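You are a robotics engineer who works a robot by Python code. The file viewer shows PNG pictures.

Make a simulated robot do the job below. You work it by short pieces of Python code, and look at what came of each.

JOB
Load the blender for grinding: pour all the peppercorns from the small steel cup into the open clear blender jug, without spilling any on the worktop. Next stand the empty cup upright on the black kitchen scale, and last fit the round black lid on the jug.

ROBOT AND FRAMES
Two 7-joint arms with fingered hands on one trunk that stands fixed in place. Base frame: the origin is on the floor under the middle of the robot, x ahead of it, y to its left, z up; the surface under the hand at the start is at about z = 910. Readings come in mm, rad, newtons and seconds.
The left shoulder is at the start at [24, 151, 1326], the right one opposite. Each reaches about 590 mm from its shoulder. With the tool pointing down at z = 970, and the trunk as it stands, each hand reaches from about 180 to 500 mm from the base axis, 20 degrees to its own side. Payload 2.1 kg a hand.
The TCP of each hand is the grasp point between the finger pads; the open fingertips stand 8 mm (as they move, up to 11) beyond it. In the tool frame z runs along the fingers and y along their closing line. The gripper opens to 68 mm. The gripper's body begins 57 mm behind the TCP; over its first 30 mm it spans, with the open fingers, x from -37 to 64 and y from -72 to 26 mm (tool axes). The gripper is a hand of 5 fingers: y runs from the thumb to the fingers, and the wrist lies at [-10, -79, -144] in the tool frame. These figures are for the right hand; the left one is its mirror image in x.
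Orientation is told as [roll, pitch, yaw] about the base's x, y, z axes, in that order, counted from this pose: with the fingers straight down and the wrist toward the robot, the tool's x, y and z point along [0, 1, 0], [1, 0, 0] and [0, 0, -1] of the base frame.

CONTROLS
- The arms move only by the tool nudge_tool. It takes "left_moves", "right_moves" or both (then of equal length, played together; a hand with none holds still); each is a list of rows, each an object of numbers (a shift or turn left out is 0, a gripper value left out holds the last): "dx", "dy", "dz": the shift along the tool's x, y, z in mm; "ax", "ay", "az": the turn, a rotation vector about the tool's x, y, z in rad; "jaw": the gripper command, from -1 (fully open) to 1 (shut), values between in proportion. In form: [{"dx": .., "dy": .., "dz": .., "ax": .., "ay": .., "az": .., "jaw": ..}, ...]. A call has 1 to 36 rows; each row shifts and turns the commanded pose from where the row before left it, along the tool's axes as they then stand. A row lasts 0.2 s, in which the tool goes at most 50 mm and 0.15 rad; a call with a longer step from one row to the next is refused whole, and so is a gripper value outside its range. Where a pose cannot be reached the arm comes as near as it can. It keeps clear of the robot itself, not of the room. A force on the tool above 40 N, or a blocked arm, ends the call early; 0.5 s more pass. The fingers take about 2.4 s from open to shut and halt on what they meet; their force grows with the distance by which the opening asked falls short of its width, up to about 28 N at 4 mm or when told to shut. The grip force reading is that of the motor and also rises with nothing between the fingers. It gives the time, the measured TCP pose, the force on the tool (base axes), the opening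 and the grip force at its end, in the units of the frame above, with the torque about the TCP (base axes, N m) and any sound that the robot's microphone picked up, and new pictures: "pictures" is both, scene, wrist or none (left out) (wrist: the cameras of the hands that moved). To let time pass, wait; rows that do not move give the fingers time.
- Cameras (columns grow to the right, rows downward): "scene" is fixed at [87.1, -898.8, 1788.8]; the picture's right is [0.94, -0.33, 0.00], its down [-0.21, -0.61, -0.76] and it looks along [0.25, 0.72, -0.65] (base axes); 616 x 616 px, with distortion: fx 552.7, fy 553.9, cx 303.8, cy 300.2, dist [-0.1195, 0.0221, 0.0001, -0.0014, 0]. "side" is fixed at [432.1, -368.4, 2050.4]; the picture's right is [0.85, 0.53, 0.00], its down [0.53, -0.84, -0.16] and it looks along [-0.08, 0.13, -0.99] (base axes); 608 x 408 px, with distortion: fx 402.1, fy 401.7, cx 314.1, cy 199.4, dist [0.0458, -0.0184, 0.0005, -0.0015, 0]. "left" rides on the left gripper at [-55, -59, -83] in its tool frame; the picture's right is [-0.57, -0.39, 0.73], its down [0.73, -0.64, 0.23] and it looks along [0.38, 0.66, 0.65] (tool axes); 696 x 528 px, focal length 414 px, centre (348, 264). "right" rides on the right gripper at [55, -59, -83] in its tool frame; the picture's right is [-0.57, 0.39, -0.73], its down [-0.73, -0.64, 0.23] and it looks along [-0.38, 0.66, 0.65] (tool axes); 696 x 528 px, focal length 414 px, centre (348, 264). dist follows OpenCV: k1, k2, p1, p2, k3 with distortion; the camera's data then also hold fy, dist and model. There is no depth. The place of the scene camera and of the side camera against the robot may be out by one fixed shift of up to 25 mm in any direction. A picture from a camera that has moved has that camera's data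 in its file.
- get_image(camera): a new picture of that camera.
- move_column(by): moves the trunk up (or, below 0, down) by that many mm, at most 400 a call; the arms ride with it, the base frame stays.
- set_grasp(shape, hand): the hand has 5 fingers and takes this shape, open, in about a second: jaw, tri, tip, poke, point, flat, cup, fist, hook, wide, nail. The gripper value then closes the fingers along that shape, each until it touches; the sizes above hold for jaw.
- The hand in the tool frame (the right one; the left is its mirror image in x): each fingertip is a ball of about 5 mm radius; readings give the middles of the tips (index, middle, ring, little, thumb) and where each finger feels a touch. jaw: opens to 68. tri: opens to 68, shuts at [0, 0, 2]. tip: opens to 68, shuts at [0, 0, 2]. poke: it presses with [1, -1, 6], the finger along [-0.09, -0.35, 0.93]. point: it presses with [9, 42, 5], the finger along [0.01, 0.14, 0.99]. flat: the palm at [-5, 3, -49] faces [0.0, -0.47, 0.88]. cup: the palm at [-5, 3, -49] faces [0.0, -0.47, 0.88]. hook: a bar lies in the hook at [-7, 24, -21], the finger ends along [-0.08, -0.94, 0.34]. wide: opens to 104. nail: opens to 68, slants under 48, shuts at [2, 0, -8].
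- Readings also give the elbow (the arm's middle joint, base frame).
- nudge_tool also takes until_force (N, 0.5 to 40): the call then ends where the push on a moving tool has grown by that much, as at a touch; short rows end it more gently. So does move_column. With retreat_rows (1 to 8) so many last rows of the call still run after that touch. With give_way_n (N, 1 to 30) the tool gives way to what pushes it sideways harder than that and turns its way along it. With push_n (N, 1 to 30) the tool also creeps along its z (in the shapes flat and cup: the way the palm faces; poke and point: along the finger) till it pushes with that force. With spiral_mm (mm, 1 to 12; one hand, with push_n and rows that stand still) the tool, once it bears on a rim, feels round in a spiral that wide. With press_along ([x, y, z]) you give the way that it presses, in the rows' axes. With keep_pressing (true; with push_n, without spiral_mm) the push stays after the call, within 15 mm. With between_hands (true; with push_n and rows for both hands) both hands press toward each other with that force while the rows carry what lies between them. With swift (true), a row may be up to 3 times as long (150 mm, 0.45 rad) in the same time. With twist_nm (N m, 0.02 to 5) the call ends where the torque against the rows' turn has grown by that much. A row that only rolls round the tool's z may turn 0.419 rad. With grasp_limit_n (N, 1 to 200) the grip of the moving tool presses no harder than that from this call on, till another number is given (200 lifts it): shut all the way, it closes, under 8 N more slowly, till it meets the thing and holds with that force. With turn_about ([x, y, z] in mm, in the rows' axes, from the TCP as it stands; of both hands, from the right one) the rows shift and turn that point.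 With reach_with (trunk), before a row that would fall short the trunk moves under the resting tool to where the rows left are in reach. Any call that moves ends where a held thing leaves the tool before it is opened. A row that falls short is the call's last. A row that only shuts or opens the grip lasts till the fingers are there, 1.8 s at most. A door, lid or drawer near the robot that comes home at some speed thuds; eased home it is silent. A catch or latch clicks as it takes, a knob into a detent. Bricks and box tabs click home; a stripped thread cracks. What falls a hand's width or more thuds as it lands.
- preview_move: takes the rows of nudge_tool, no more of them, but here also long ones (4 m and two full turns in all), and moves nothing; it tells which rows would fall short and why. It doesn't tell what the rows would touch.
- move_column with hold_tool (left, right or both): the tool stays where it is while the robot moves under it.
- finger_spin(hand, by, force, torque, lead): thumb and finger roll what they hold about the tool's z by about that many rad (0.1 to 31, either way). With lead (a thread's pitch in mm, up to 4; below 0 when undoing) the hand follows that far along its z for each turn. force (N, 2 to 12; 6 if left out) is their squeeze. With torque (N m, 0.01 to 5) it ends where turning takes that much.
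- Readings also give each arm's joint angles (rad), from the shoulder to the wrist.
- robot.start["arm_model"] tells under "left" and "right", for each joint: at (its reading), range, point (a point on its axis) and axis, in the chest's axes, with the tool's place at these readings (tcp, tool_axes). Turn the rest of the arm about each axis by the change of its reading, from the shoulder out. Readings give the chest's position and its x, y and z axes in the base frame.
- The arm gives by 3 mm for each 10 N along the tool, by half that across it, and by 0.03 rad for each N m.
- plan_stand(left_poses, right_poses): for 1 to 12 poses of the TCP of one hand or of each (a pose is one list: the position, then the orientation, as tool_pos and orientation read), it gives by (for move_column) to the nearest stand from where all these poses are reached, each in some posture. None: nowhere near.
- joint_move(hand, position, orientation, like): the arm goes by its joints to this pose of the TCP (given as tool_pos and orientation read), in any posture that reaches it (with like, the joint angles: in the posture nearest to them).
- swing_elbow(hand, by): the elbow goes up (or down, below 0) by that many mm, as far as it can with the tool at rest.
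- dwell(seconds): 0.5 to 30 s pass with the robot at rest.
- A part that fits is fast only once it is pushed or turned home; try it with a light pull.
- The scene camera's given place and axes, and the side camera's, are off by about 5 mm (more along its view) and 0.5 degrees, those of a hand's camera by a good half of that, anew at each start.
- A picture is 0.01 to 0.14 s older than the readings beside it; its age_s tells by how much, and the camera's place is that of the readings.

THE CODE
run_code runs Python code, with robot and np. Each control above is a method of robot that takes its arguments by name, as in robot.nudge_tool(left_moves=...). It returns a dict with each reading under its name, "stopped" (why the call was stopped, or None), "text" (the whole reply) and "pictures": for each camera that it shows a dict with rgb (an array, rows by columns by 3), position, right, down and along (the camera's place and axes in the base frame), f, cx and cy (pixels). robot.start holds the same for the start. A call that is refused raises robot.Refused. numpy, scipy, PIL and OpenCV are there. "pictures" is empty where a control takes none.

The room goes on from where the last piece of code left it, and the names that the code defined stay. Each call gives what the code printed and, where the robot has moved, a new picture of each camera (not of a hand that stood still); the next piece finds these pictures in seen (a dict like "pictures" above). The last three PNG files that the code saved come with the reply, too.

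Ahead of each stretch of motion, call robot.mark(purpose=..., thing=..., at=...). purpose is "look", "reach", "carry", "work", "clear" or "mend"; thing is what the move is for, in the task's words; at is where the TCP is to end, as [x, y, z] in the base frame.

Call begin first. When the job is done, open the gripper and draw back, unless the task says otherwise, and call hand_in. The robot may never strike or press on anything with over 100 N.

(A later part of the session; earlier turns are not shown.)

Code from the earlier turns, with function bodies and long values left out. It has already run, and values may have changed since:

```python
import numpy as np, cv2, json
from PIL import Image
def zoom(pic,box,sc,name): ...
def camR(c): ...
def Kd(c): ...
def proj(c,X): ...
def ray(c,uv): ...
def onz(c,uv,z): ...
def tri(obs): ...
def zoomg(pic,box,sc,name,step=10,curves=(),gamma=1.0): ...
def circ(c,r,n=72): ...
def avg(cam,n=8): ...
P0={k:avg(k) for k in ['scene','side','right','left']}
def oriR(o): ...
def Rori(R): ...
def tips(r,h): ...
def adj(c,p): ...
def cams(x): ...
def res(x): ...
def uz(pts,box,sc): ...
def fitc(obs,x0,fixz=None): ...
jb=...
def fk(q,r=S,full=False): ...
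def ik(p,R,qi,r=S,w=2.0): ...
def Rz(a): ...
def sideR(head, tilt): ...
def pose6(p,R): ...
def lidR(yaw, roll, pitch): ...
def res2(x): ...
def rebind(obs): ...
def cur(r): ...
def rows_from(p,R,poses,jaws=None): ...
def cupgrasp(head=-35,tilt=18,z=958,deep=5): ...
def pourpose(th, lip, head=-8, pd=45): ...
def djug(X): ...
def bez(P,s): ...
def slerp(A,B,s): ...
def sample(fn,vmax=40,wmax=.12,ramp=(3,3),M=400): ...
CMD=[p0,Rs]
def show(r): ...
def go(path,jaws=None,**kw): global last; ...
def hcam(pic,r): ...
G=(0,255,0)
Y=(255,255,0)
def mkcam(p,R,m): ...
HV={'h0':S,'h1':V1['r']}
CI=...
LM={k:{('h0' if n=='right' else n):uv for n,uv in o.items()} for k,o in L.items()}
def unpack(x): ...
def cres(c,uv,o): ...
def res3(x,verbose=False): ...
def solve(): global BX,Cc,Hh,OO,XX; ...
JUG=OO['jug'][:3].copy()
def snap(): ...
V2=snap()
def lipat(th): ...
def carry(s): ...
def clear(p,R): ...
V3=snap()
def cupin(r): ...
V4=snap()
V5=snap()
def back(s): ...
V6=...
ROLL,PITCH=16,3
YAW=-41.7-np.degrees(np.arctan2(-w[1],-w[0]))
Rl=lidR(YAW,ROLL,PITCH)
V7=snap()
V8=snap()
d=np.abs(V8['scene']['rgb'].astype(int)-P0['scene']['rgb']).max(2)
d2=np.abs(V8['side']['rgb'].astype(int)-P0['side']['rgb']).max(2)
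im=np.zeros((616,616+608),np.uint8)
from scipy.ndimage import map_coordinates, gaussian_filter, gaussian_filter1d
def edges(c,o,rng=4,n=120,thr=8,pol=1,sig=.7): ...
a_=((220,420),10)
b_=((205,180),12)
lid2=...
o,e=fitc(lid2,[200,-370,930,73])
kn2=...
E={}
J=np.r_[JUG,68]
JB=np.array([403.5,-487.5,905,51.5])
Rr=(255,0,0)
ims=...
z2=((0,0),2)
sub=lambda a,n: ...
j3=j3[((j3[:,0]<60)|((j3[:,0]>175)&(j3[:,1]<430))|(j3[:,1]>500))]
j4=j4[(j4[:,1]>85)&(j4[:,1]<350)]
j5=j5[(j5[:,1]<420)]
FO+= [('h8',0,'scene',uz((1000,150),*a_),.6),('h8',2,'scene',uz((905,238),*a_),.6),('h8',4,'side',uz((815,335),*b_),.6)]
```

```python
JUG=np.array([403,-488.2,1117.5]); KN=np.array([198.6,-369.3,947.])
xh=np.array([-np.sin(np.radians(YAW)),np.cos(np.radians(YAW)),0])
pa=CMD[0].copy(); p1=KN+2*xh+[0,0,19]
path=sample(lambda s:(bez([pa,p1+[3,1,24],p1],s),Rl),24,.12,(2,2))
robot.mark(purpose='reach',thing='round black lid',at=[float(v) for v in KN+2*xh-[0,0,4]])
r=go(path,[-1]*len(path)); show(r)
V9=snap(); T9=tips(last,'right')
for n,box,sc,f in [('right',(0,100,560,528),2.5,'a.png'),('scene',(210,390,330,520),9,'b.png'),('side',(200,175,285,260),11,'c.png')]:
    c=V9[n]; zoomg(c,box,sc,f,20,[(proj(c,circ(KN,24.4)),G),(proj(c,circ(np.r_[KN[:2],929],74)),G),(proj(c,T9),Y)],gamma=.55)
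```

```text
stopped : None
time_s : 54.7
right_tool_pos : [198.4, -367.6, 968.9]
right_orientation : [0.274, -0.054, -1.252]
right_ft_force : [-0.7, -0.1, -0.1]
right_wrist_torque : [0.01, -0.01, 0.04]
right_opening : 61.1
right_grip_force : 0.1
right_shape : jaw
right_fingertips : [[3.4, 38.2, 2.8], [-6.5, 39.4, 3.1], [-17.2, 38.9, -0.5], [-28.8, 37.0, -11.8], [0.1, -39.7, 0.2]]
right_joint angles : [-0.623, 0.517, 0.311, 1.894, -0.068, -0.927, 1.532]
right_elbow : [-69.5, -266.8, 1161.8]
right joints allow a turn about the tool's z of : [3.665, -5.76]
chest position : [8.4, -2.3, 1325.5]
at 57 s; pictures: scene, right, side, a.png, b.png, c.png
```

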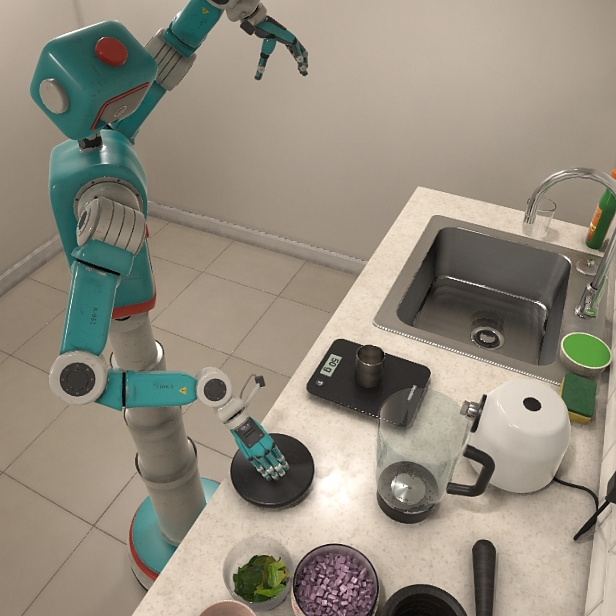

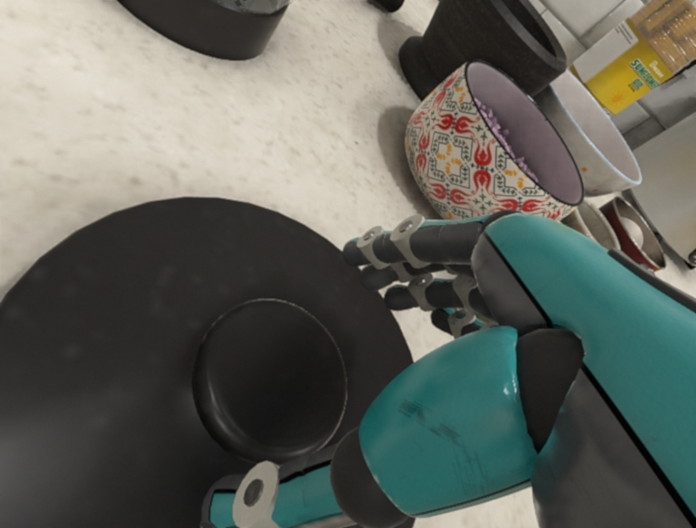

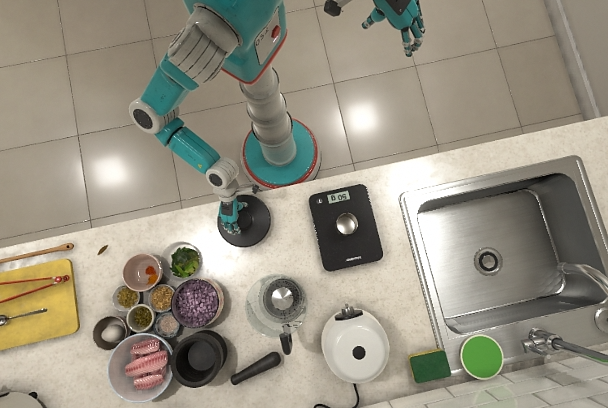

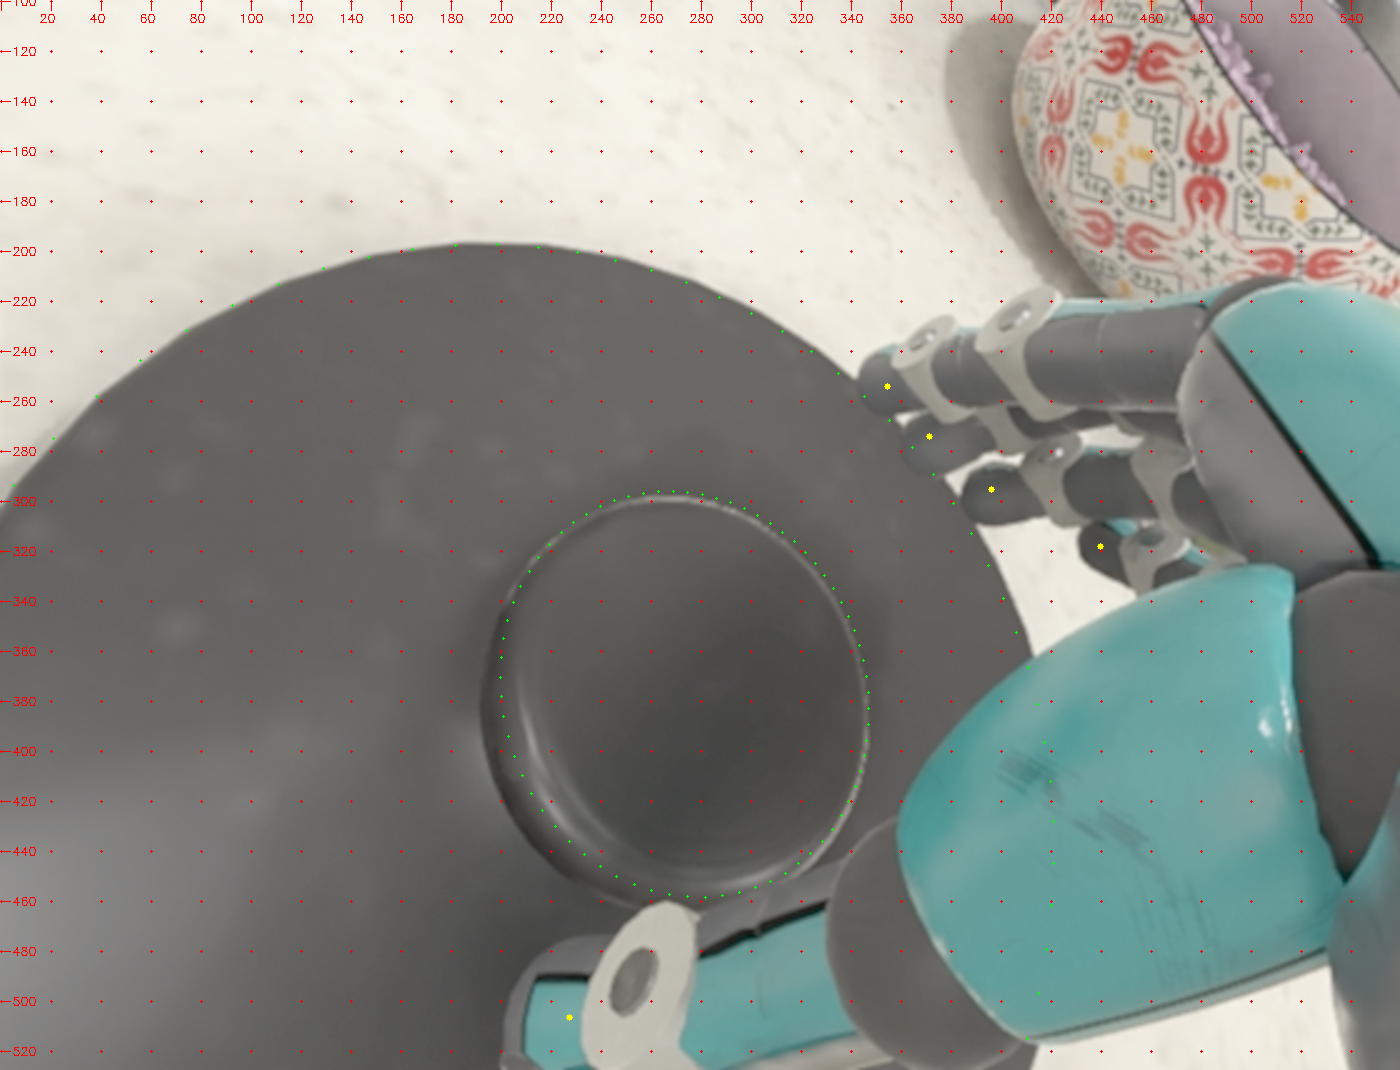

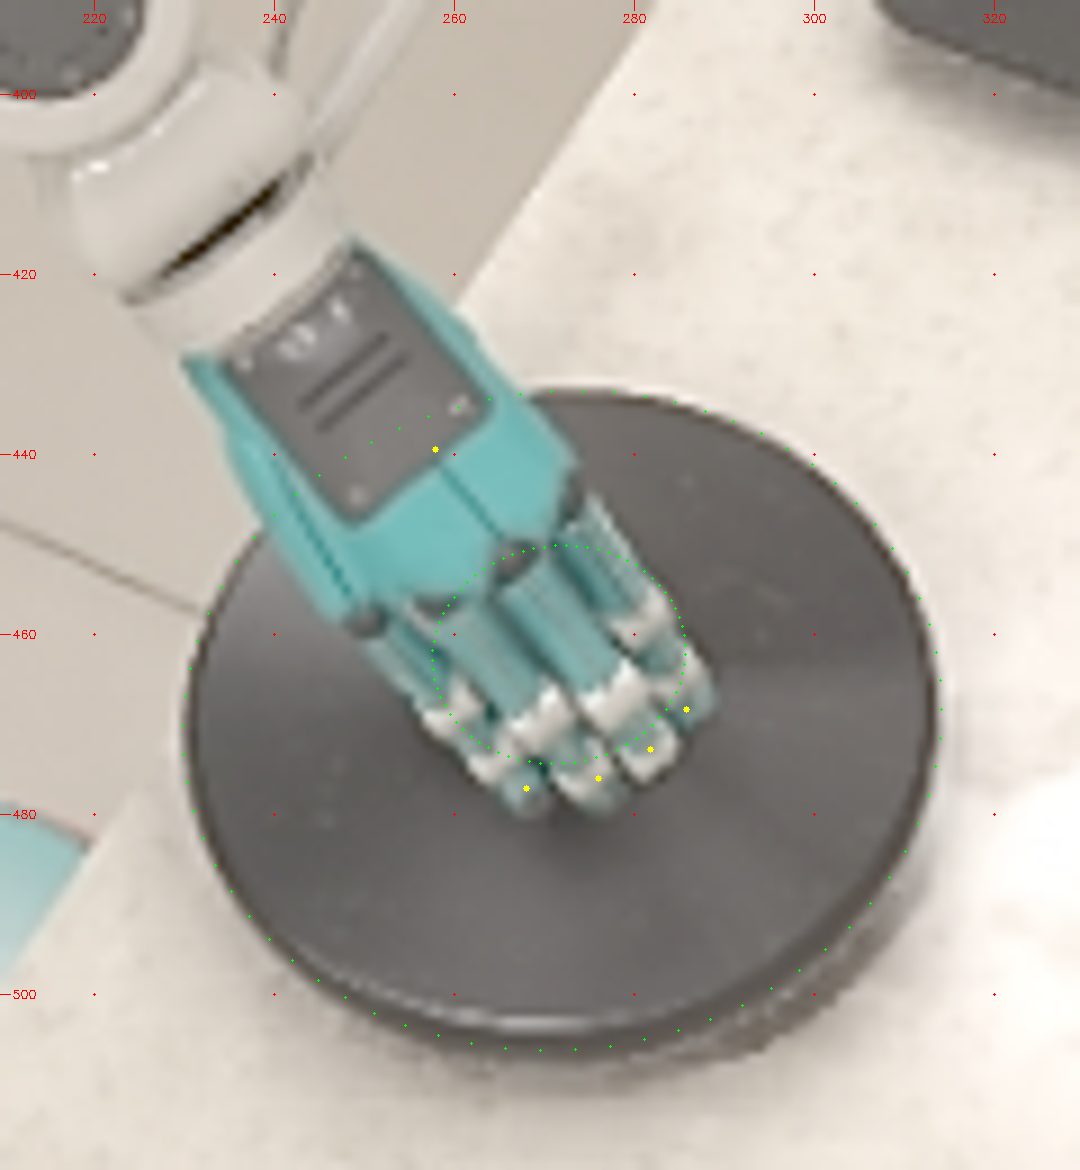

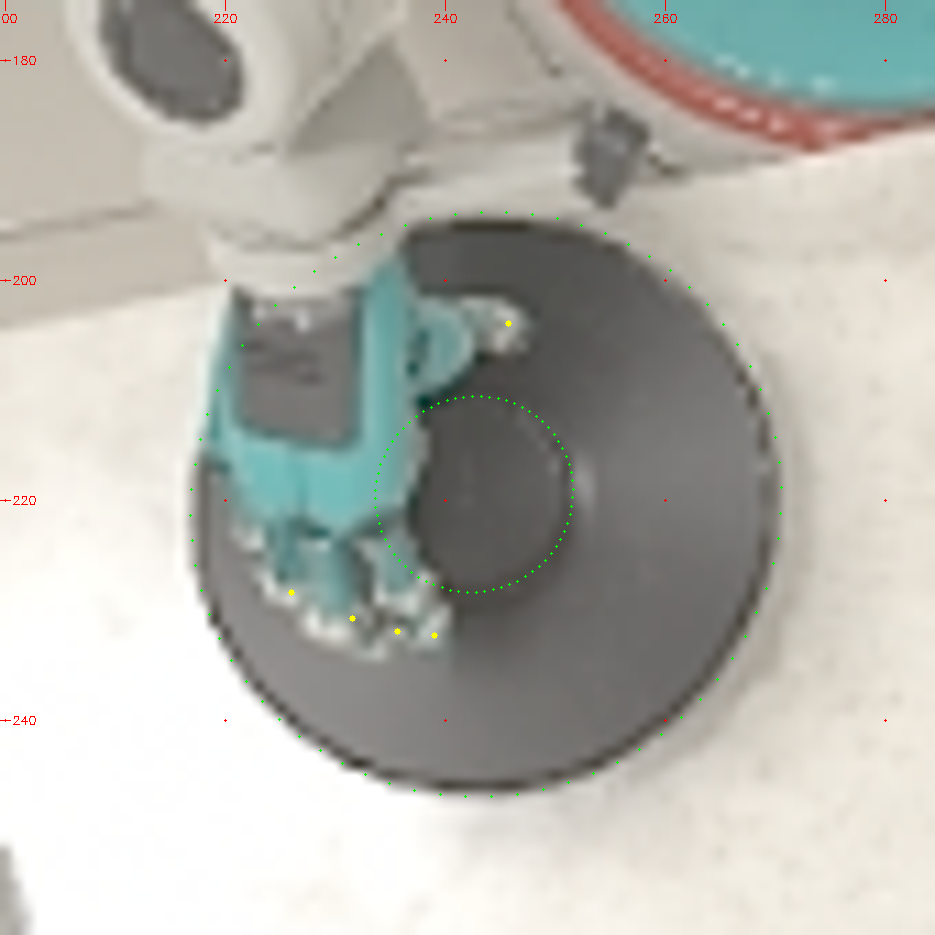

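```python
c=V9['right']; kb=uz([(481,700),(500,790),(540,860),(600,902)],(0,100),2.5)
for z in (934,936,938,940,942): print(z,np.linalg.norm(onz(c,kb,z)[:,:2]-KN[:2],axis=1))
PITCH=2; Rl=lidR(YAW,ROLL,PITCH)
pa=CMD[0].copy(); tgt=KN+2*xh+[.6,0,0]
path=[(np.r_[tgt[:2],z],Rl) for z in (961.5,957,952.5,949,947,945.5,944,942.5,941,939.5,938)]
r=go(path,until_force=2.5); show(r); print(tips(r,'right'))
```

```text
934 [22.428 22.315 23.434 24.237]
936 [23.023 23.04  24.072 24.666]
938 [23.629 23.765 24.716 25.115]
940 [24.246 24.49  25.366 25.583]
942 [24.872 25.215 26.02  26.07 ]
stopped : stopped in row 11 (right hand): the force on the tool changed by as much as was asked; the commanded pose now lies on the row's line, as far along as the tool got
time_s : 62.2
right_tool_pos : [199.5, -368.4, 942.3]
right_orientation : [0.275, -0.036, -1.249]
right_ft_force : [0.1, -0.1, 0.4]
right_wrist_torque : [-0.01, 0.0, 0.0]
right_opening : 60.6
right_grip_force : 0.1
right_shape : jaw
right_fingertips : [[3.4, 38.2, 2.8], [-6.5, 39.3, 2.2], [-17.2, 38.9, -0.5], [-28.8, 37.0, -11.8], [0.1, -39.7, 0.2]]
right_joint angles : [-0.567, 0.51, 0.255, 1.759, -0.096, -0.84, 1.562]
right_elbow : [-60.7, -265.0, 1157.0]
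right joints allow a turn about the tool's z of : [3.142, -5.76]
chest position : [7.7, -1.8, 1325.6]
[[ 215.419 -403.401  941.905]
 [ 206.598 -407.581  939.835]
 [ 196.01  -410.701  939.513]
 [ 181.819 -413.137  947.165]
 [ 187.097 -330.72   940.706]]
at 62 s; pictures: scene, right, side
```

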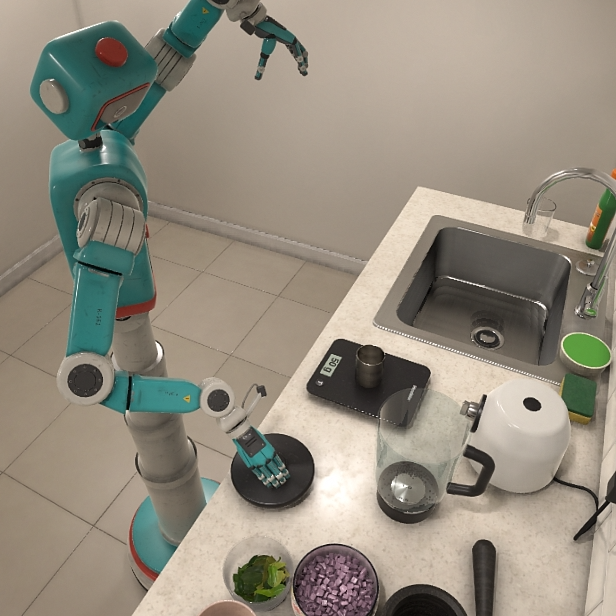

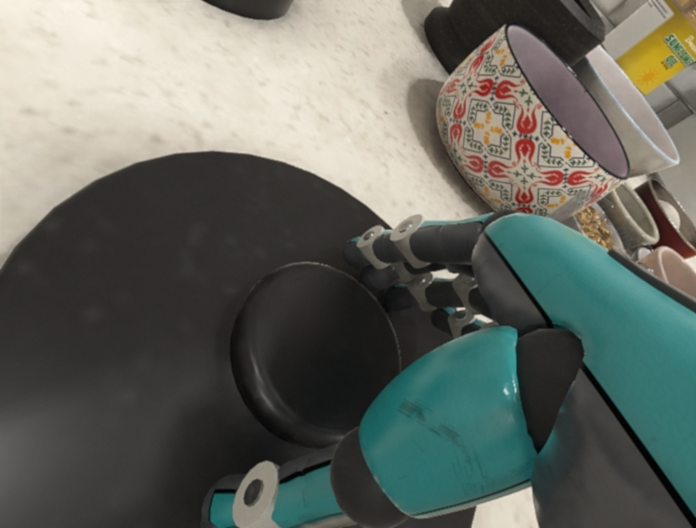

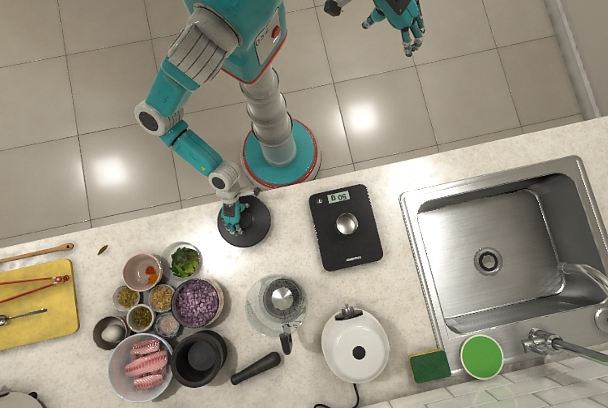

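```python
pa,Ra=CMD[0].copy(),CMD[1].copy()
path=[(pa+[0,0,d],Ra) for d in (.5,1,1.5,1.5,1.5,1.5)]
r=go(path,[1]*6,grasp_limit_n=18); show(r); print(tips(r,'right'))
V10=snap(); c=V10['right']
zoomg(c,(0,100,560,528),2.5,'a.png',20,[(proj(c,circ(KN,24.4)),G),(proj(c,circ(np.r_[KN[:2],929],74)),G),(proj(c,tips(r,'right')),Y)],gamma=.55)
c=V10['scene']
zoomg(c,(210,390,330,520),8,'b.png',20,[(proj(c,circ(KN,24.4)),G),(proj(c,circ(np.r_[KN[:2],929],74)),G),(proj(c,tips(r,'right')),Y)],gamma=.55)
```

```text
stopped : None
time_s : 66.7
right_tool_pos : [198.6, -367.3, 943.6]
right_orientation : [0.274, -0.037, -1.249]
right_ft_force : [-0.5, 0.6, 2.4]
right_mean force : [-0.04, 0.5, 2.97]
right_wrist_torque : [-0.11, 0.05, -0.02]
right_opening : 39.5
right_grip_force : 18.2
right_shape : jaw
right_fingertips : [[4.5, 29.1, 3.7], [-6.8, 30.0, 3.1], [-17.9, 28.3, -0.7], [-28.5, 23.9, -8.1], [1.0, -25.3, 2.2]]
right_touch : [[3.5, 26.4, 1.9], [-7.3, 28.1, 4.8], [-19.4, 28.0, 4.2], None, [-0.5, -23.0, 1.8]]
right_joint angles : [-0.569, 0.511, 0.255, 1.761, -0.094, -0.843, 1.562]
right_elbow : [-60.7, -265.0, 1157.0]
right joints allow a turn about the tool's z of : [3.142, -5.76]
chest position : [6.9, -2.1, 1325.1]
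[[ 212.884 -393.283  942.334]
 [ 202.724 -397.715  939.889]
 [ 191.066 -399.785  940.48 ]
 [ 178.045 -399.325  944.57 ]
 [ 192.103 -342.887  940.818]]
at 67 s; pictures: scene, right, side, a.png, b.png
```

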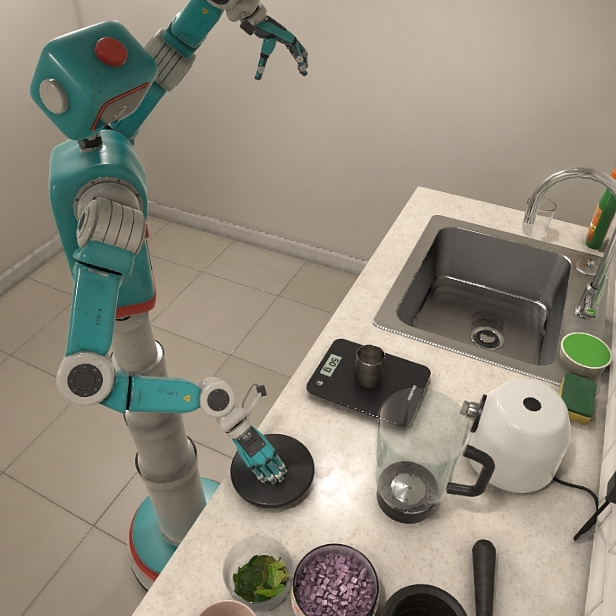

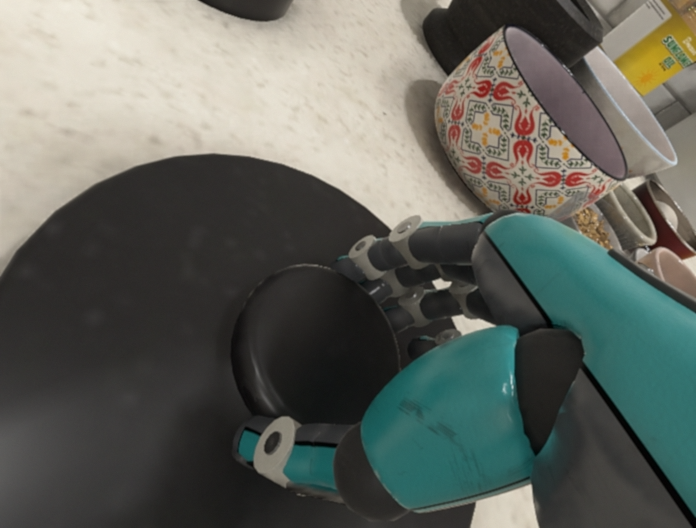

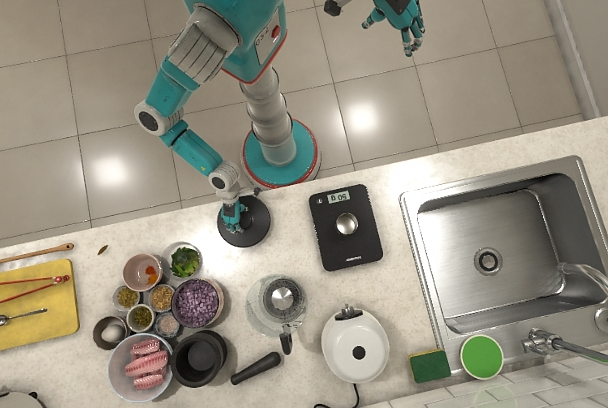

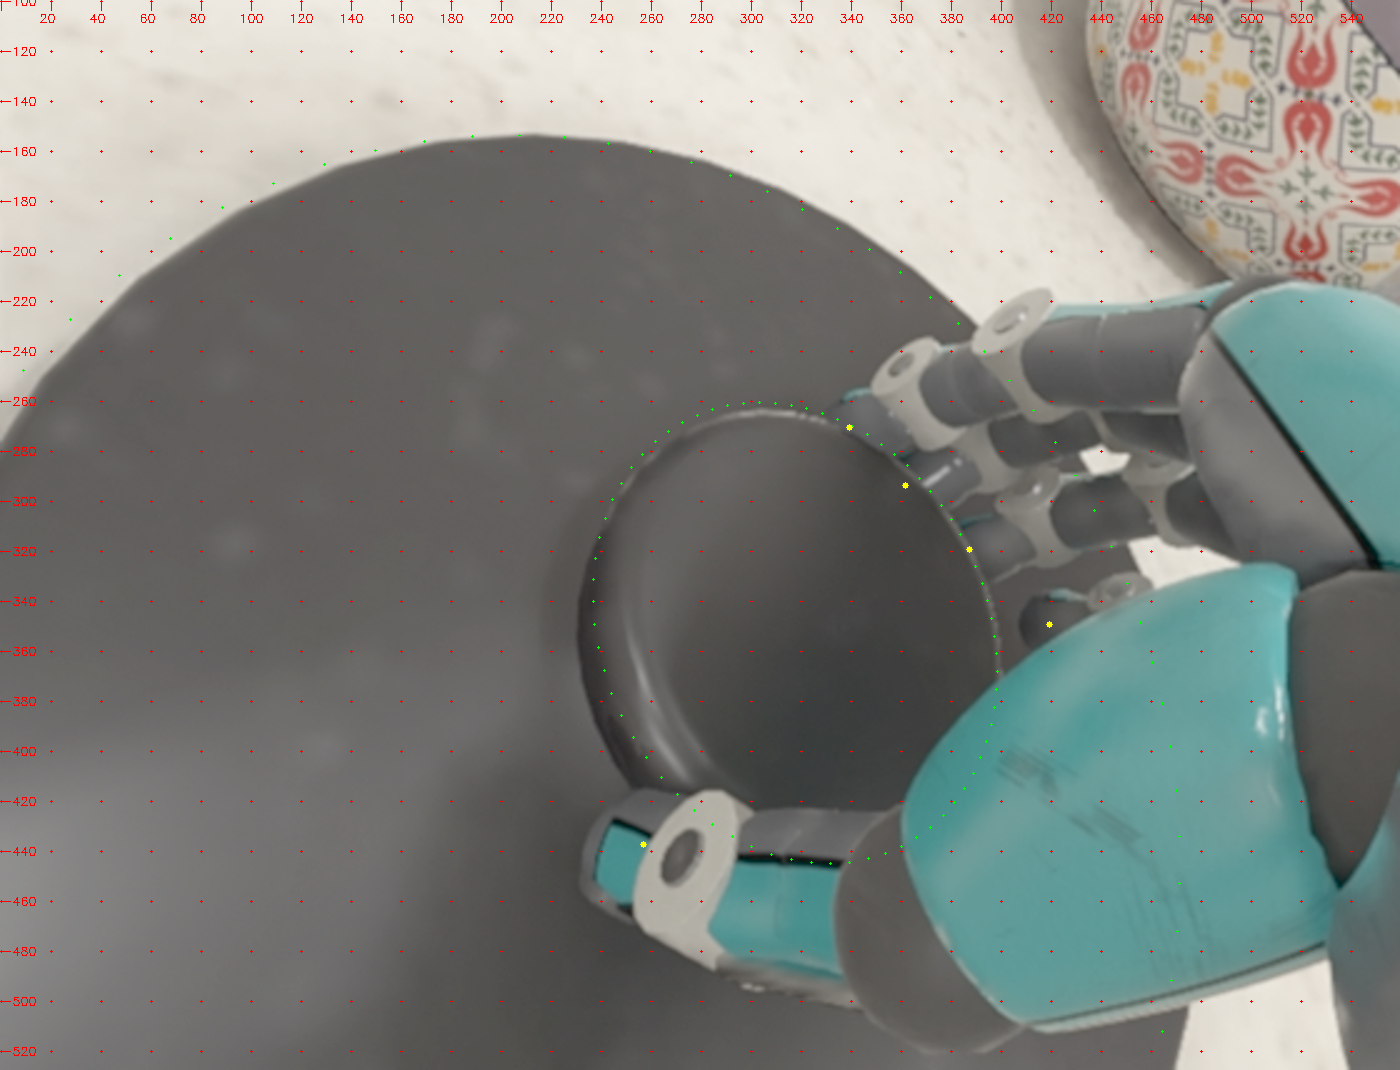

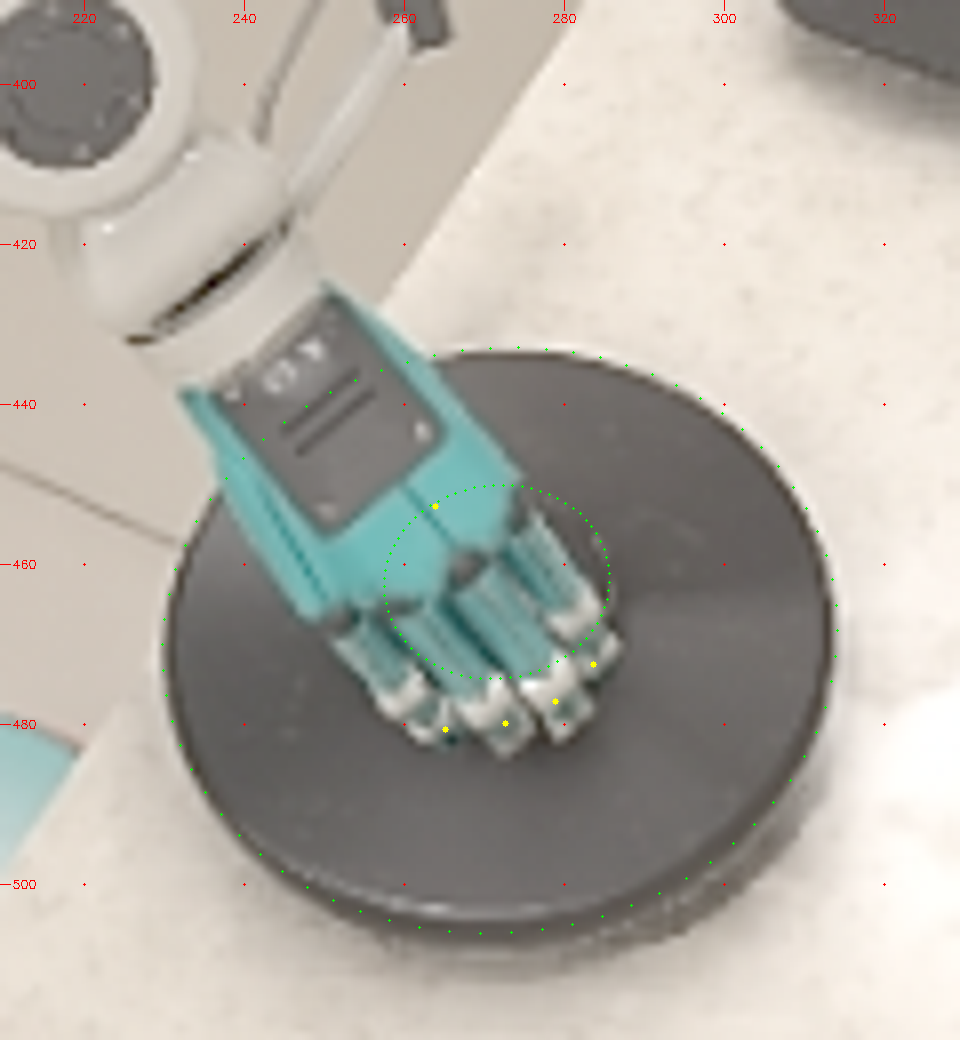

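```python
pgl,Rgl=cur(last); LOFF=pgl-np.r_[KN[:2]+[-.6,-.4],929]
pa=CMD[0].copy(); Rl2=CMD[1].copy()
robot.mark(purpose='carry',thing='round black lid onto the blender jug',at=[float(v) for v in np.r_[JUG[:2]+LOFF[:2],1140]])
r=go([(pa+[0,0,d],Rl2) for d in (3,9,18,28)]); show(r)
V11=snap()
def lidpts(r,rad=74,dz=0):
    p,R=cur(r); Rc=R@Rgl.T; return (circ((0,0,dz),rad)-LOFF)@Rc.T+p
for n,box,sc,f in [('right',(0,100,560,528),2.5,'a.png'),('scene',(210,390,330,520),8,'b.png')]:
    c=V11[n]; zoomg(c,box,sc,f,20,[(proj(c,lidpts(r)),G),(proj(c,lidpts(r,24.4,18)),G),(proj(c,tips(r,'right')),Y)],gamma=.55)
```

```text
stopped : None
time_s : 68.5
right_tool_pos : [198.8, -369.1, 970.2]
right_orientation : [0.278, -0.035, -1.248]
right_ft_force : [0.0, -0.8, -1.5]
right_wrist_torque : [0.01, -0.02, 0.01]
right_opening : 38.6
right_grip_force : 17.8
right_shape : jaw
right_fingertips : [[4.5, 29.1, 3.7], [-6.8, 30.0, 3.1], [-19.0, 28.2, 0.4], [-28.5, 23.9, -8.1], [-1.7, -25.1, 2.2]]
right_touch : [[4.2, 26.9, 1.7], [-7.0, 27.5, 2.5], [-16.8, 24.7, 0.1], None, [-1.9, -22.8, 2.2]]
right_joint angles : [-0.632, 0.543, 0.312, 1.902, -0.026, -0.937, 1.538]
right_elbow : [-67.5, -269.1, 1165.5]
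right joints allow a turn about the tool's z of : [3.665, -5.76]
chest position : [8.2, -2.7, 1325.2]
at 69 s; pictures: scene, right, side, a.png, b.png
```

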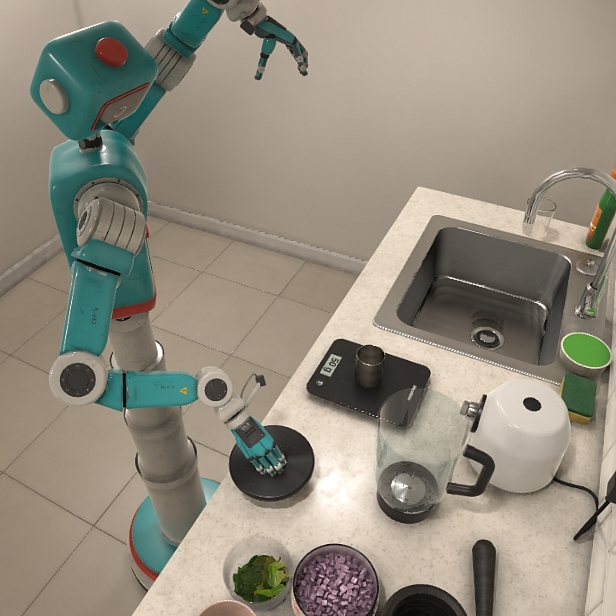

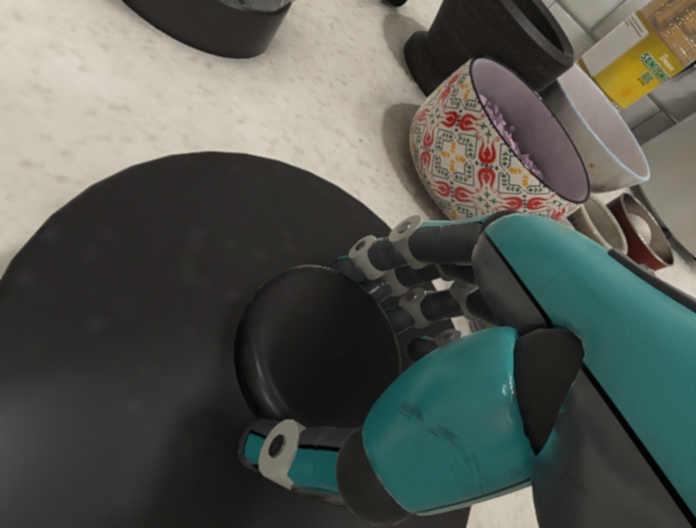

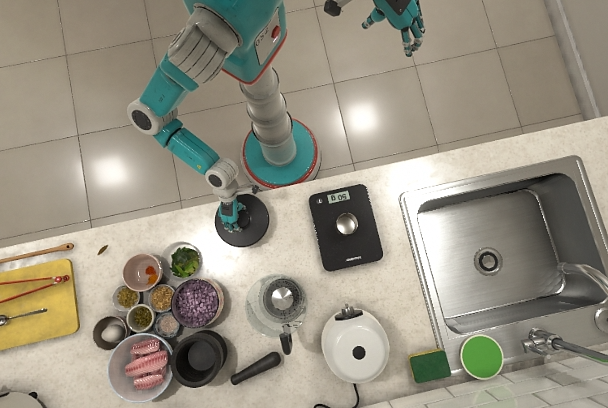

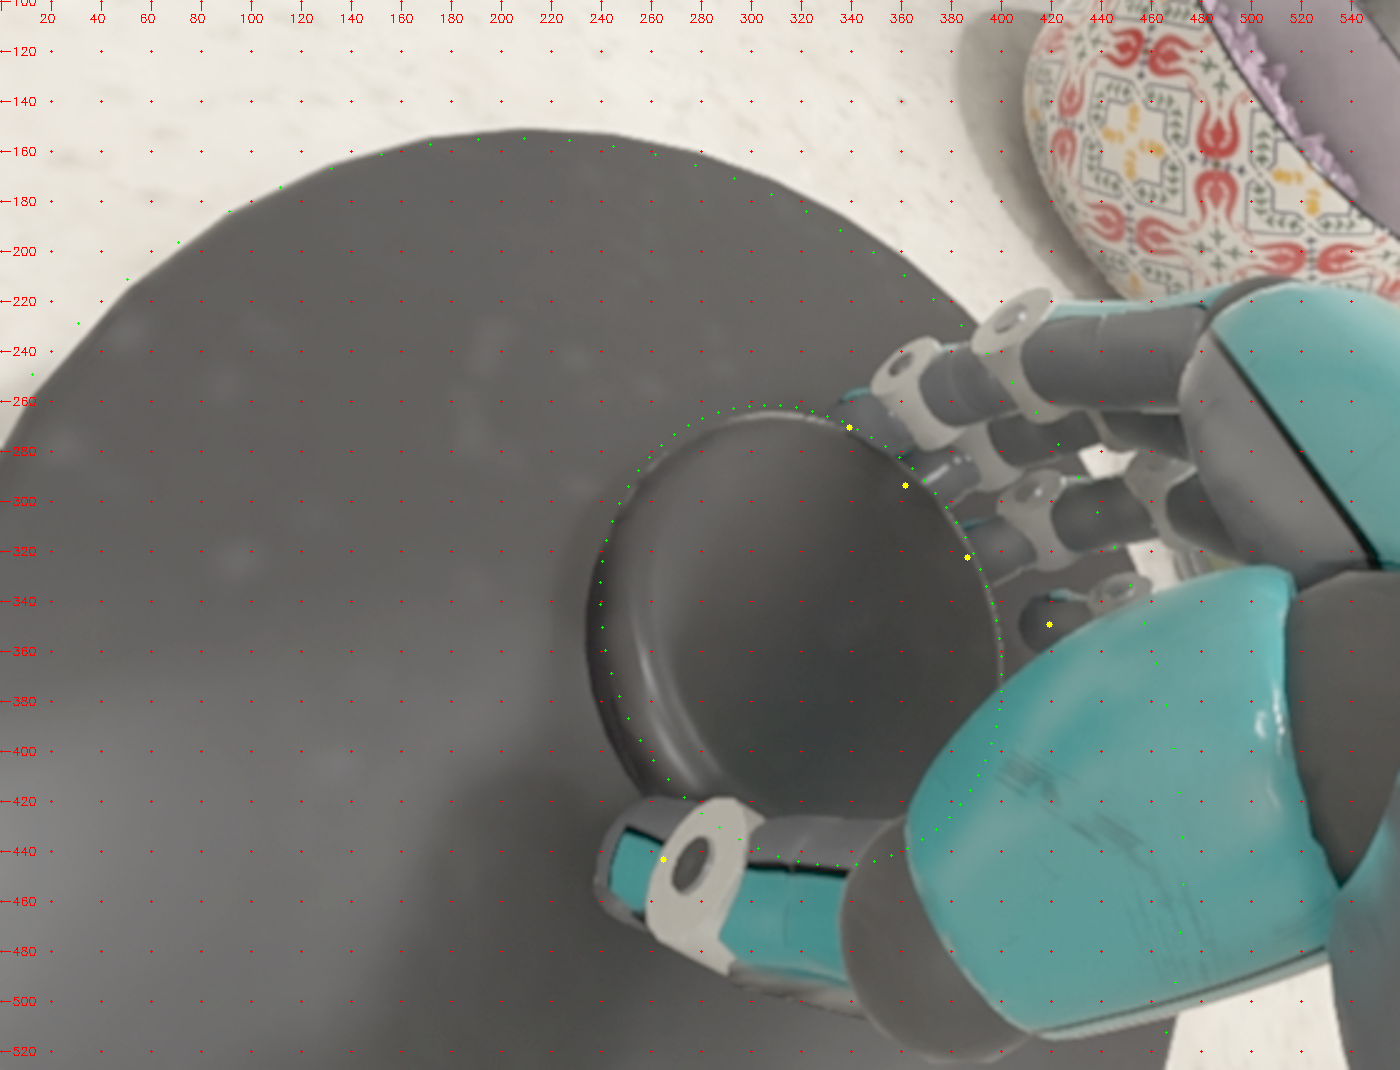

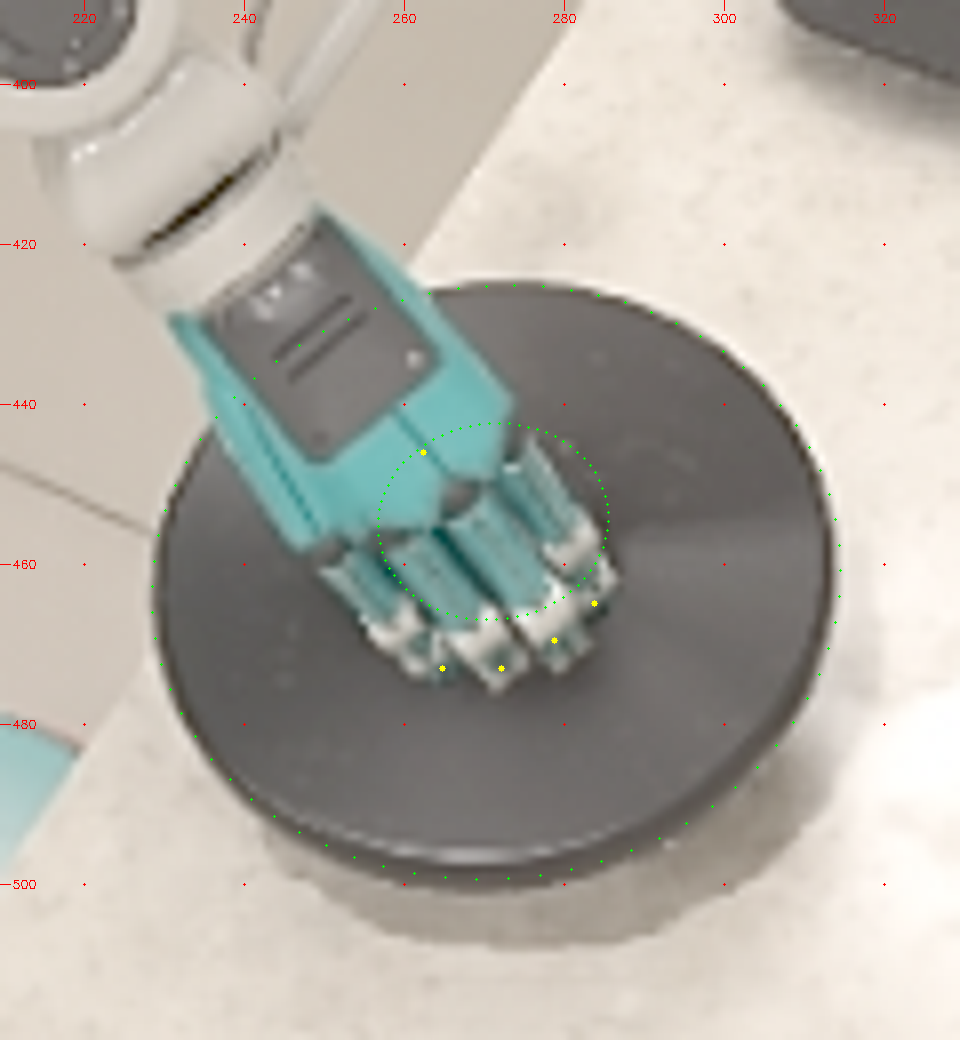

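```python
pa=CMD[0].copy(); ph=np.r_[JUG[:2]+LOFF[:2]+[.5,0],1164]
dv=ph-pa
path=sample(lambda s:(bez([pa,pa+[.14*dv[0],.14*dv[1],130],np.r_[pa[:2]+.22*dv[:2],1205],ph+[-30,17,32],ph],s),Rl2),28,.1,(3,3))
for p,R in path:
    d=np.linalg.norm(p[:2]-JUG[:2])-142; h=p[2]-35-1117.5; print(p.round(),round(d),round(h))
pv=robot.preview_move(right_moves=rows_from(*CMD,path+[(ph-[0,0,40],Rl2),(ph+[5,-4,-40],Rl2)]))['text']; print(pv)
ok=all(max(np.linalg.norm(p[:2]-JUG[:2])-142-8,p[2]-35-1117.5)>10 for p,R in path)
if pv.startswith('every') and ok:
    r=go(path); show(r); print(CMD[0])
    V12=snap()
    for n,box,sc,f in [('right',(0,0,696,528),2,'a.png'),('scene',(350,320,510,540),6,'b.png'),('side',(220,250,330,360),9,'c.png')]:
        c=V12[n]; zoomg(c,box,sc,f,20,[(proj(c,lidpts(r)),G),(proj(c,lidpts(r,24.4,18)),G),(proj(c,circ(JUG,67.5)),Y),(proj(c,circ(OO['jbot'][:3],51)),Y)],gamma=.65)
```

```text
[ 201. -369.  978.] 93 -174
[ 204. -371.  991.] 89 -162
[ 208. -373. 1010.] 84 -143
[ 214. -377. 1035.] 78 -117
[ 221. -381. 1060.] 70 -93
[ 229. -385. 1084.] 60 -68
[ 239. -391. 1108.] 48 -45
[ 252. -398. 1129.] 34 -23
[ 267. -407. 1148.] 16 -4
[ 286. -418. 1164.] -5 11
[ 306. -430. 1175.] -29 22
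[ 328. -442. 1181.] -54 28
[ 351. -455. 1182.] -80 30
[ 373. -468. 1180.] -106 27
[ 390. -477. 1174.] -125 21
[ 400. -483. 1168.] -136 15
[ 404. -486. 1164.] -139 12
every row is in reach
right fingertips at the last pose, as now bent (base frame): [[423.0, -514.0, 1123.0], [413.0, -518.0, 1120.0], [401.0, -521.0, 1120.0], [389.0, -520.0, 1125.0], [401.0, -465.0, 1121.0]]
at 69 s; pictures: scene, side
```

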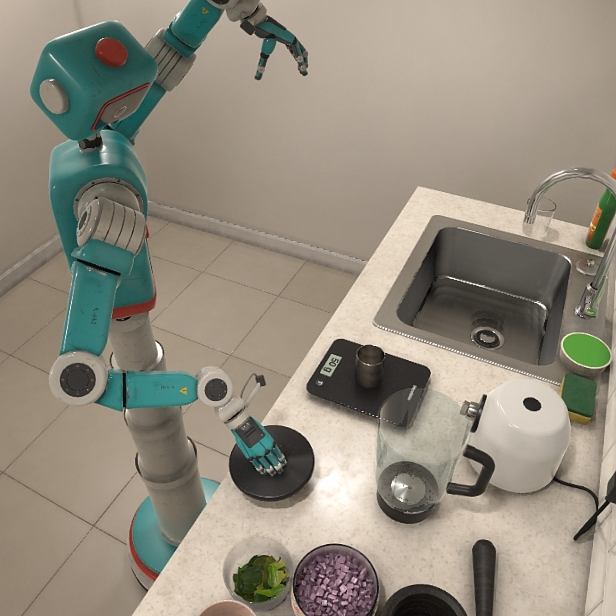

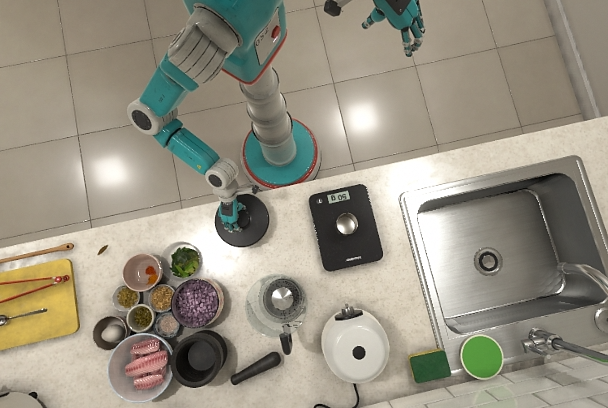

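```python
path=sample(lambda s:(bez([pa,pa+[.08*dv[0],.08*dv[1],160],np.r_[pa[:2]+.14*dv[:2],1225],ph+[-30,17,32],ph],s),Rl2),28,.1,(3,3))
for p,R in path:
    d=np.linalg.norm(p[:2]-JUG[:2])-142; h=p[2]-35-1117.5; print(p.round(),round(d),round(h))
pv=robot.preview_move(right_moves=rows_from(*CMD,path+[(ph-[0,0,40],Rl2),(ph+[5,-4,-40],Rl2)]))['text']; print(pv)
ok=all(max(np.linalg.norm(p[:2]-JUG[:2])-142,p[2]-35-1117.5)>11 for p,R in path)
if pv.startswith('every') and ok:
    r=go(path); show(r); print(CMD[0])
    V12=snap()
    for n,box,sc,f in [('right',(0,0,696,528),2,'a.png'),('scene',(350,320,510,540),6,'b.png'),('side',(220,250,330,360),9,'c.png')]:
        c=V12[n]; zoomg(c,box,sc,f,20,[(proj(c,lidpts(r)),G),(proj(c,lidpts(r,24.4,18)),G),(proj(c,circ(JUG,67.5)),Y),(proj(c,circ(OO['jbot'][:3],51)),Y)],gamma=.65)
```

```text
[ 200. -369.  979.] 93 -174
[ 202. -370.  992.] 92 -160
[ 204. -371. 1013.] 89 -139
[ 208. -373. 1041.] 85 -112
[ 212. -376. 1068.] 79 -85
[ 219. -379. 1095.] 72 -58
[ 228. -384. 1120.] 62 -32
[ 240. -392. 1144.] 47 -8
[ 257. -401. 1164.] 28 12
[ 277. -413. 1178.] 5 26
[ 300. -426. 1187.] -22 34
[ 324. -440. 1189.] -50 37
[ 348. -454. 1188.] -77 35
[ 372. -467. 1182.] -104 29
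[ 389. -477. 1175.] -124 22
[ 399. -483. 1168.] -136 16
[ 404. -486. 1164.] -139 12
every row is in reach
right fingertips at the last pose, as now bent (base frame): [[423.0, -514.0, 1123.0], [413.0, -519.0, 1120.0], [401.0, -521.0, 1120.0], [389.0, -520.0, 1125.0], [401.0, -465.0, 1121.0]]
stopped : None
time_s : 72.6
right_tool_pos : [404.7, -489.0, 1162.9]
right_orientation : [0.276, -0.033, -1.249]
right_ft_force : [1.1, -0.8, -0.5]
right_wrist_torque : [-0.04, 0.02, 0.01]
right_opening : 37.8
right_grip_force : 18.0
right_shape : jaw
right_fingertips : [[4.5, 29.1, 3.7], [-7.8, 30.3, 1.9], [-18.3, 27.7, -0.1], [-28.5, 23.9, -8.1], [-1.7, -25.1, 2.2]]
right_touch : [[3.7, 27.1, 2.9], [-6.8, 28.4, 2.3], [-16.8, 24.7, 0.8], None, [-2.0, -23.0, 2.1]]
right_joint angles : [-1.141, 2.25, 0.255, 0.791, 1.972, -0.543, 1.229]
right_elbow : [164.9, -317.5, 1359.5]
right joints allow a turn about the tool's z of : [0.0, -0.349]
chest position : [9.6, -4.4, 1325.6]
[ 404.1 -485.8 1164. ]
at 73 s; pictures: scene, right, side, a.png, b.png, c.png
```

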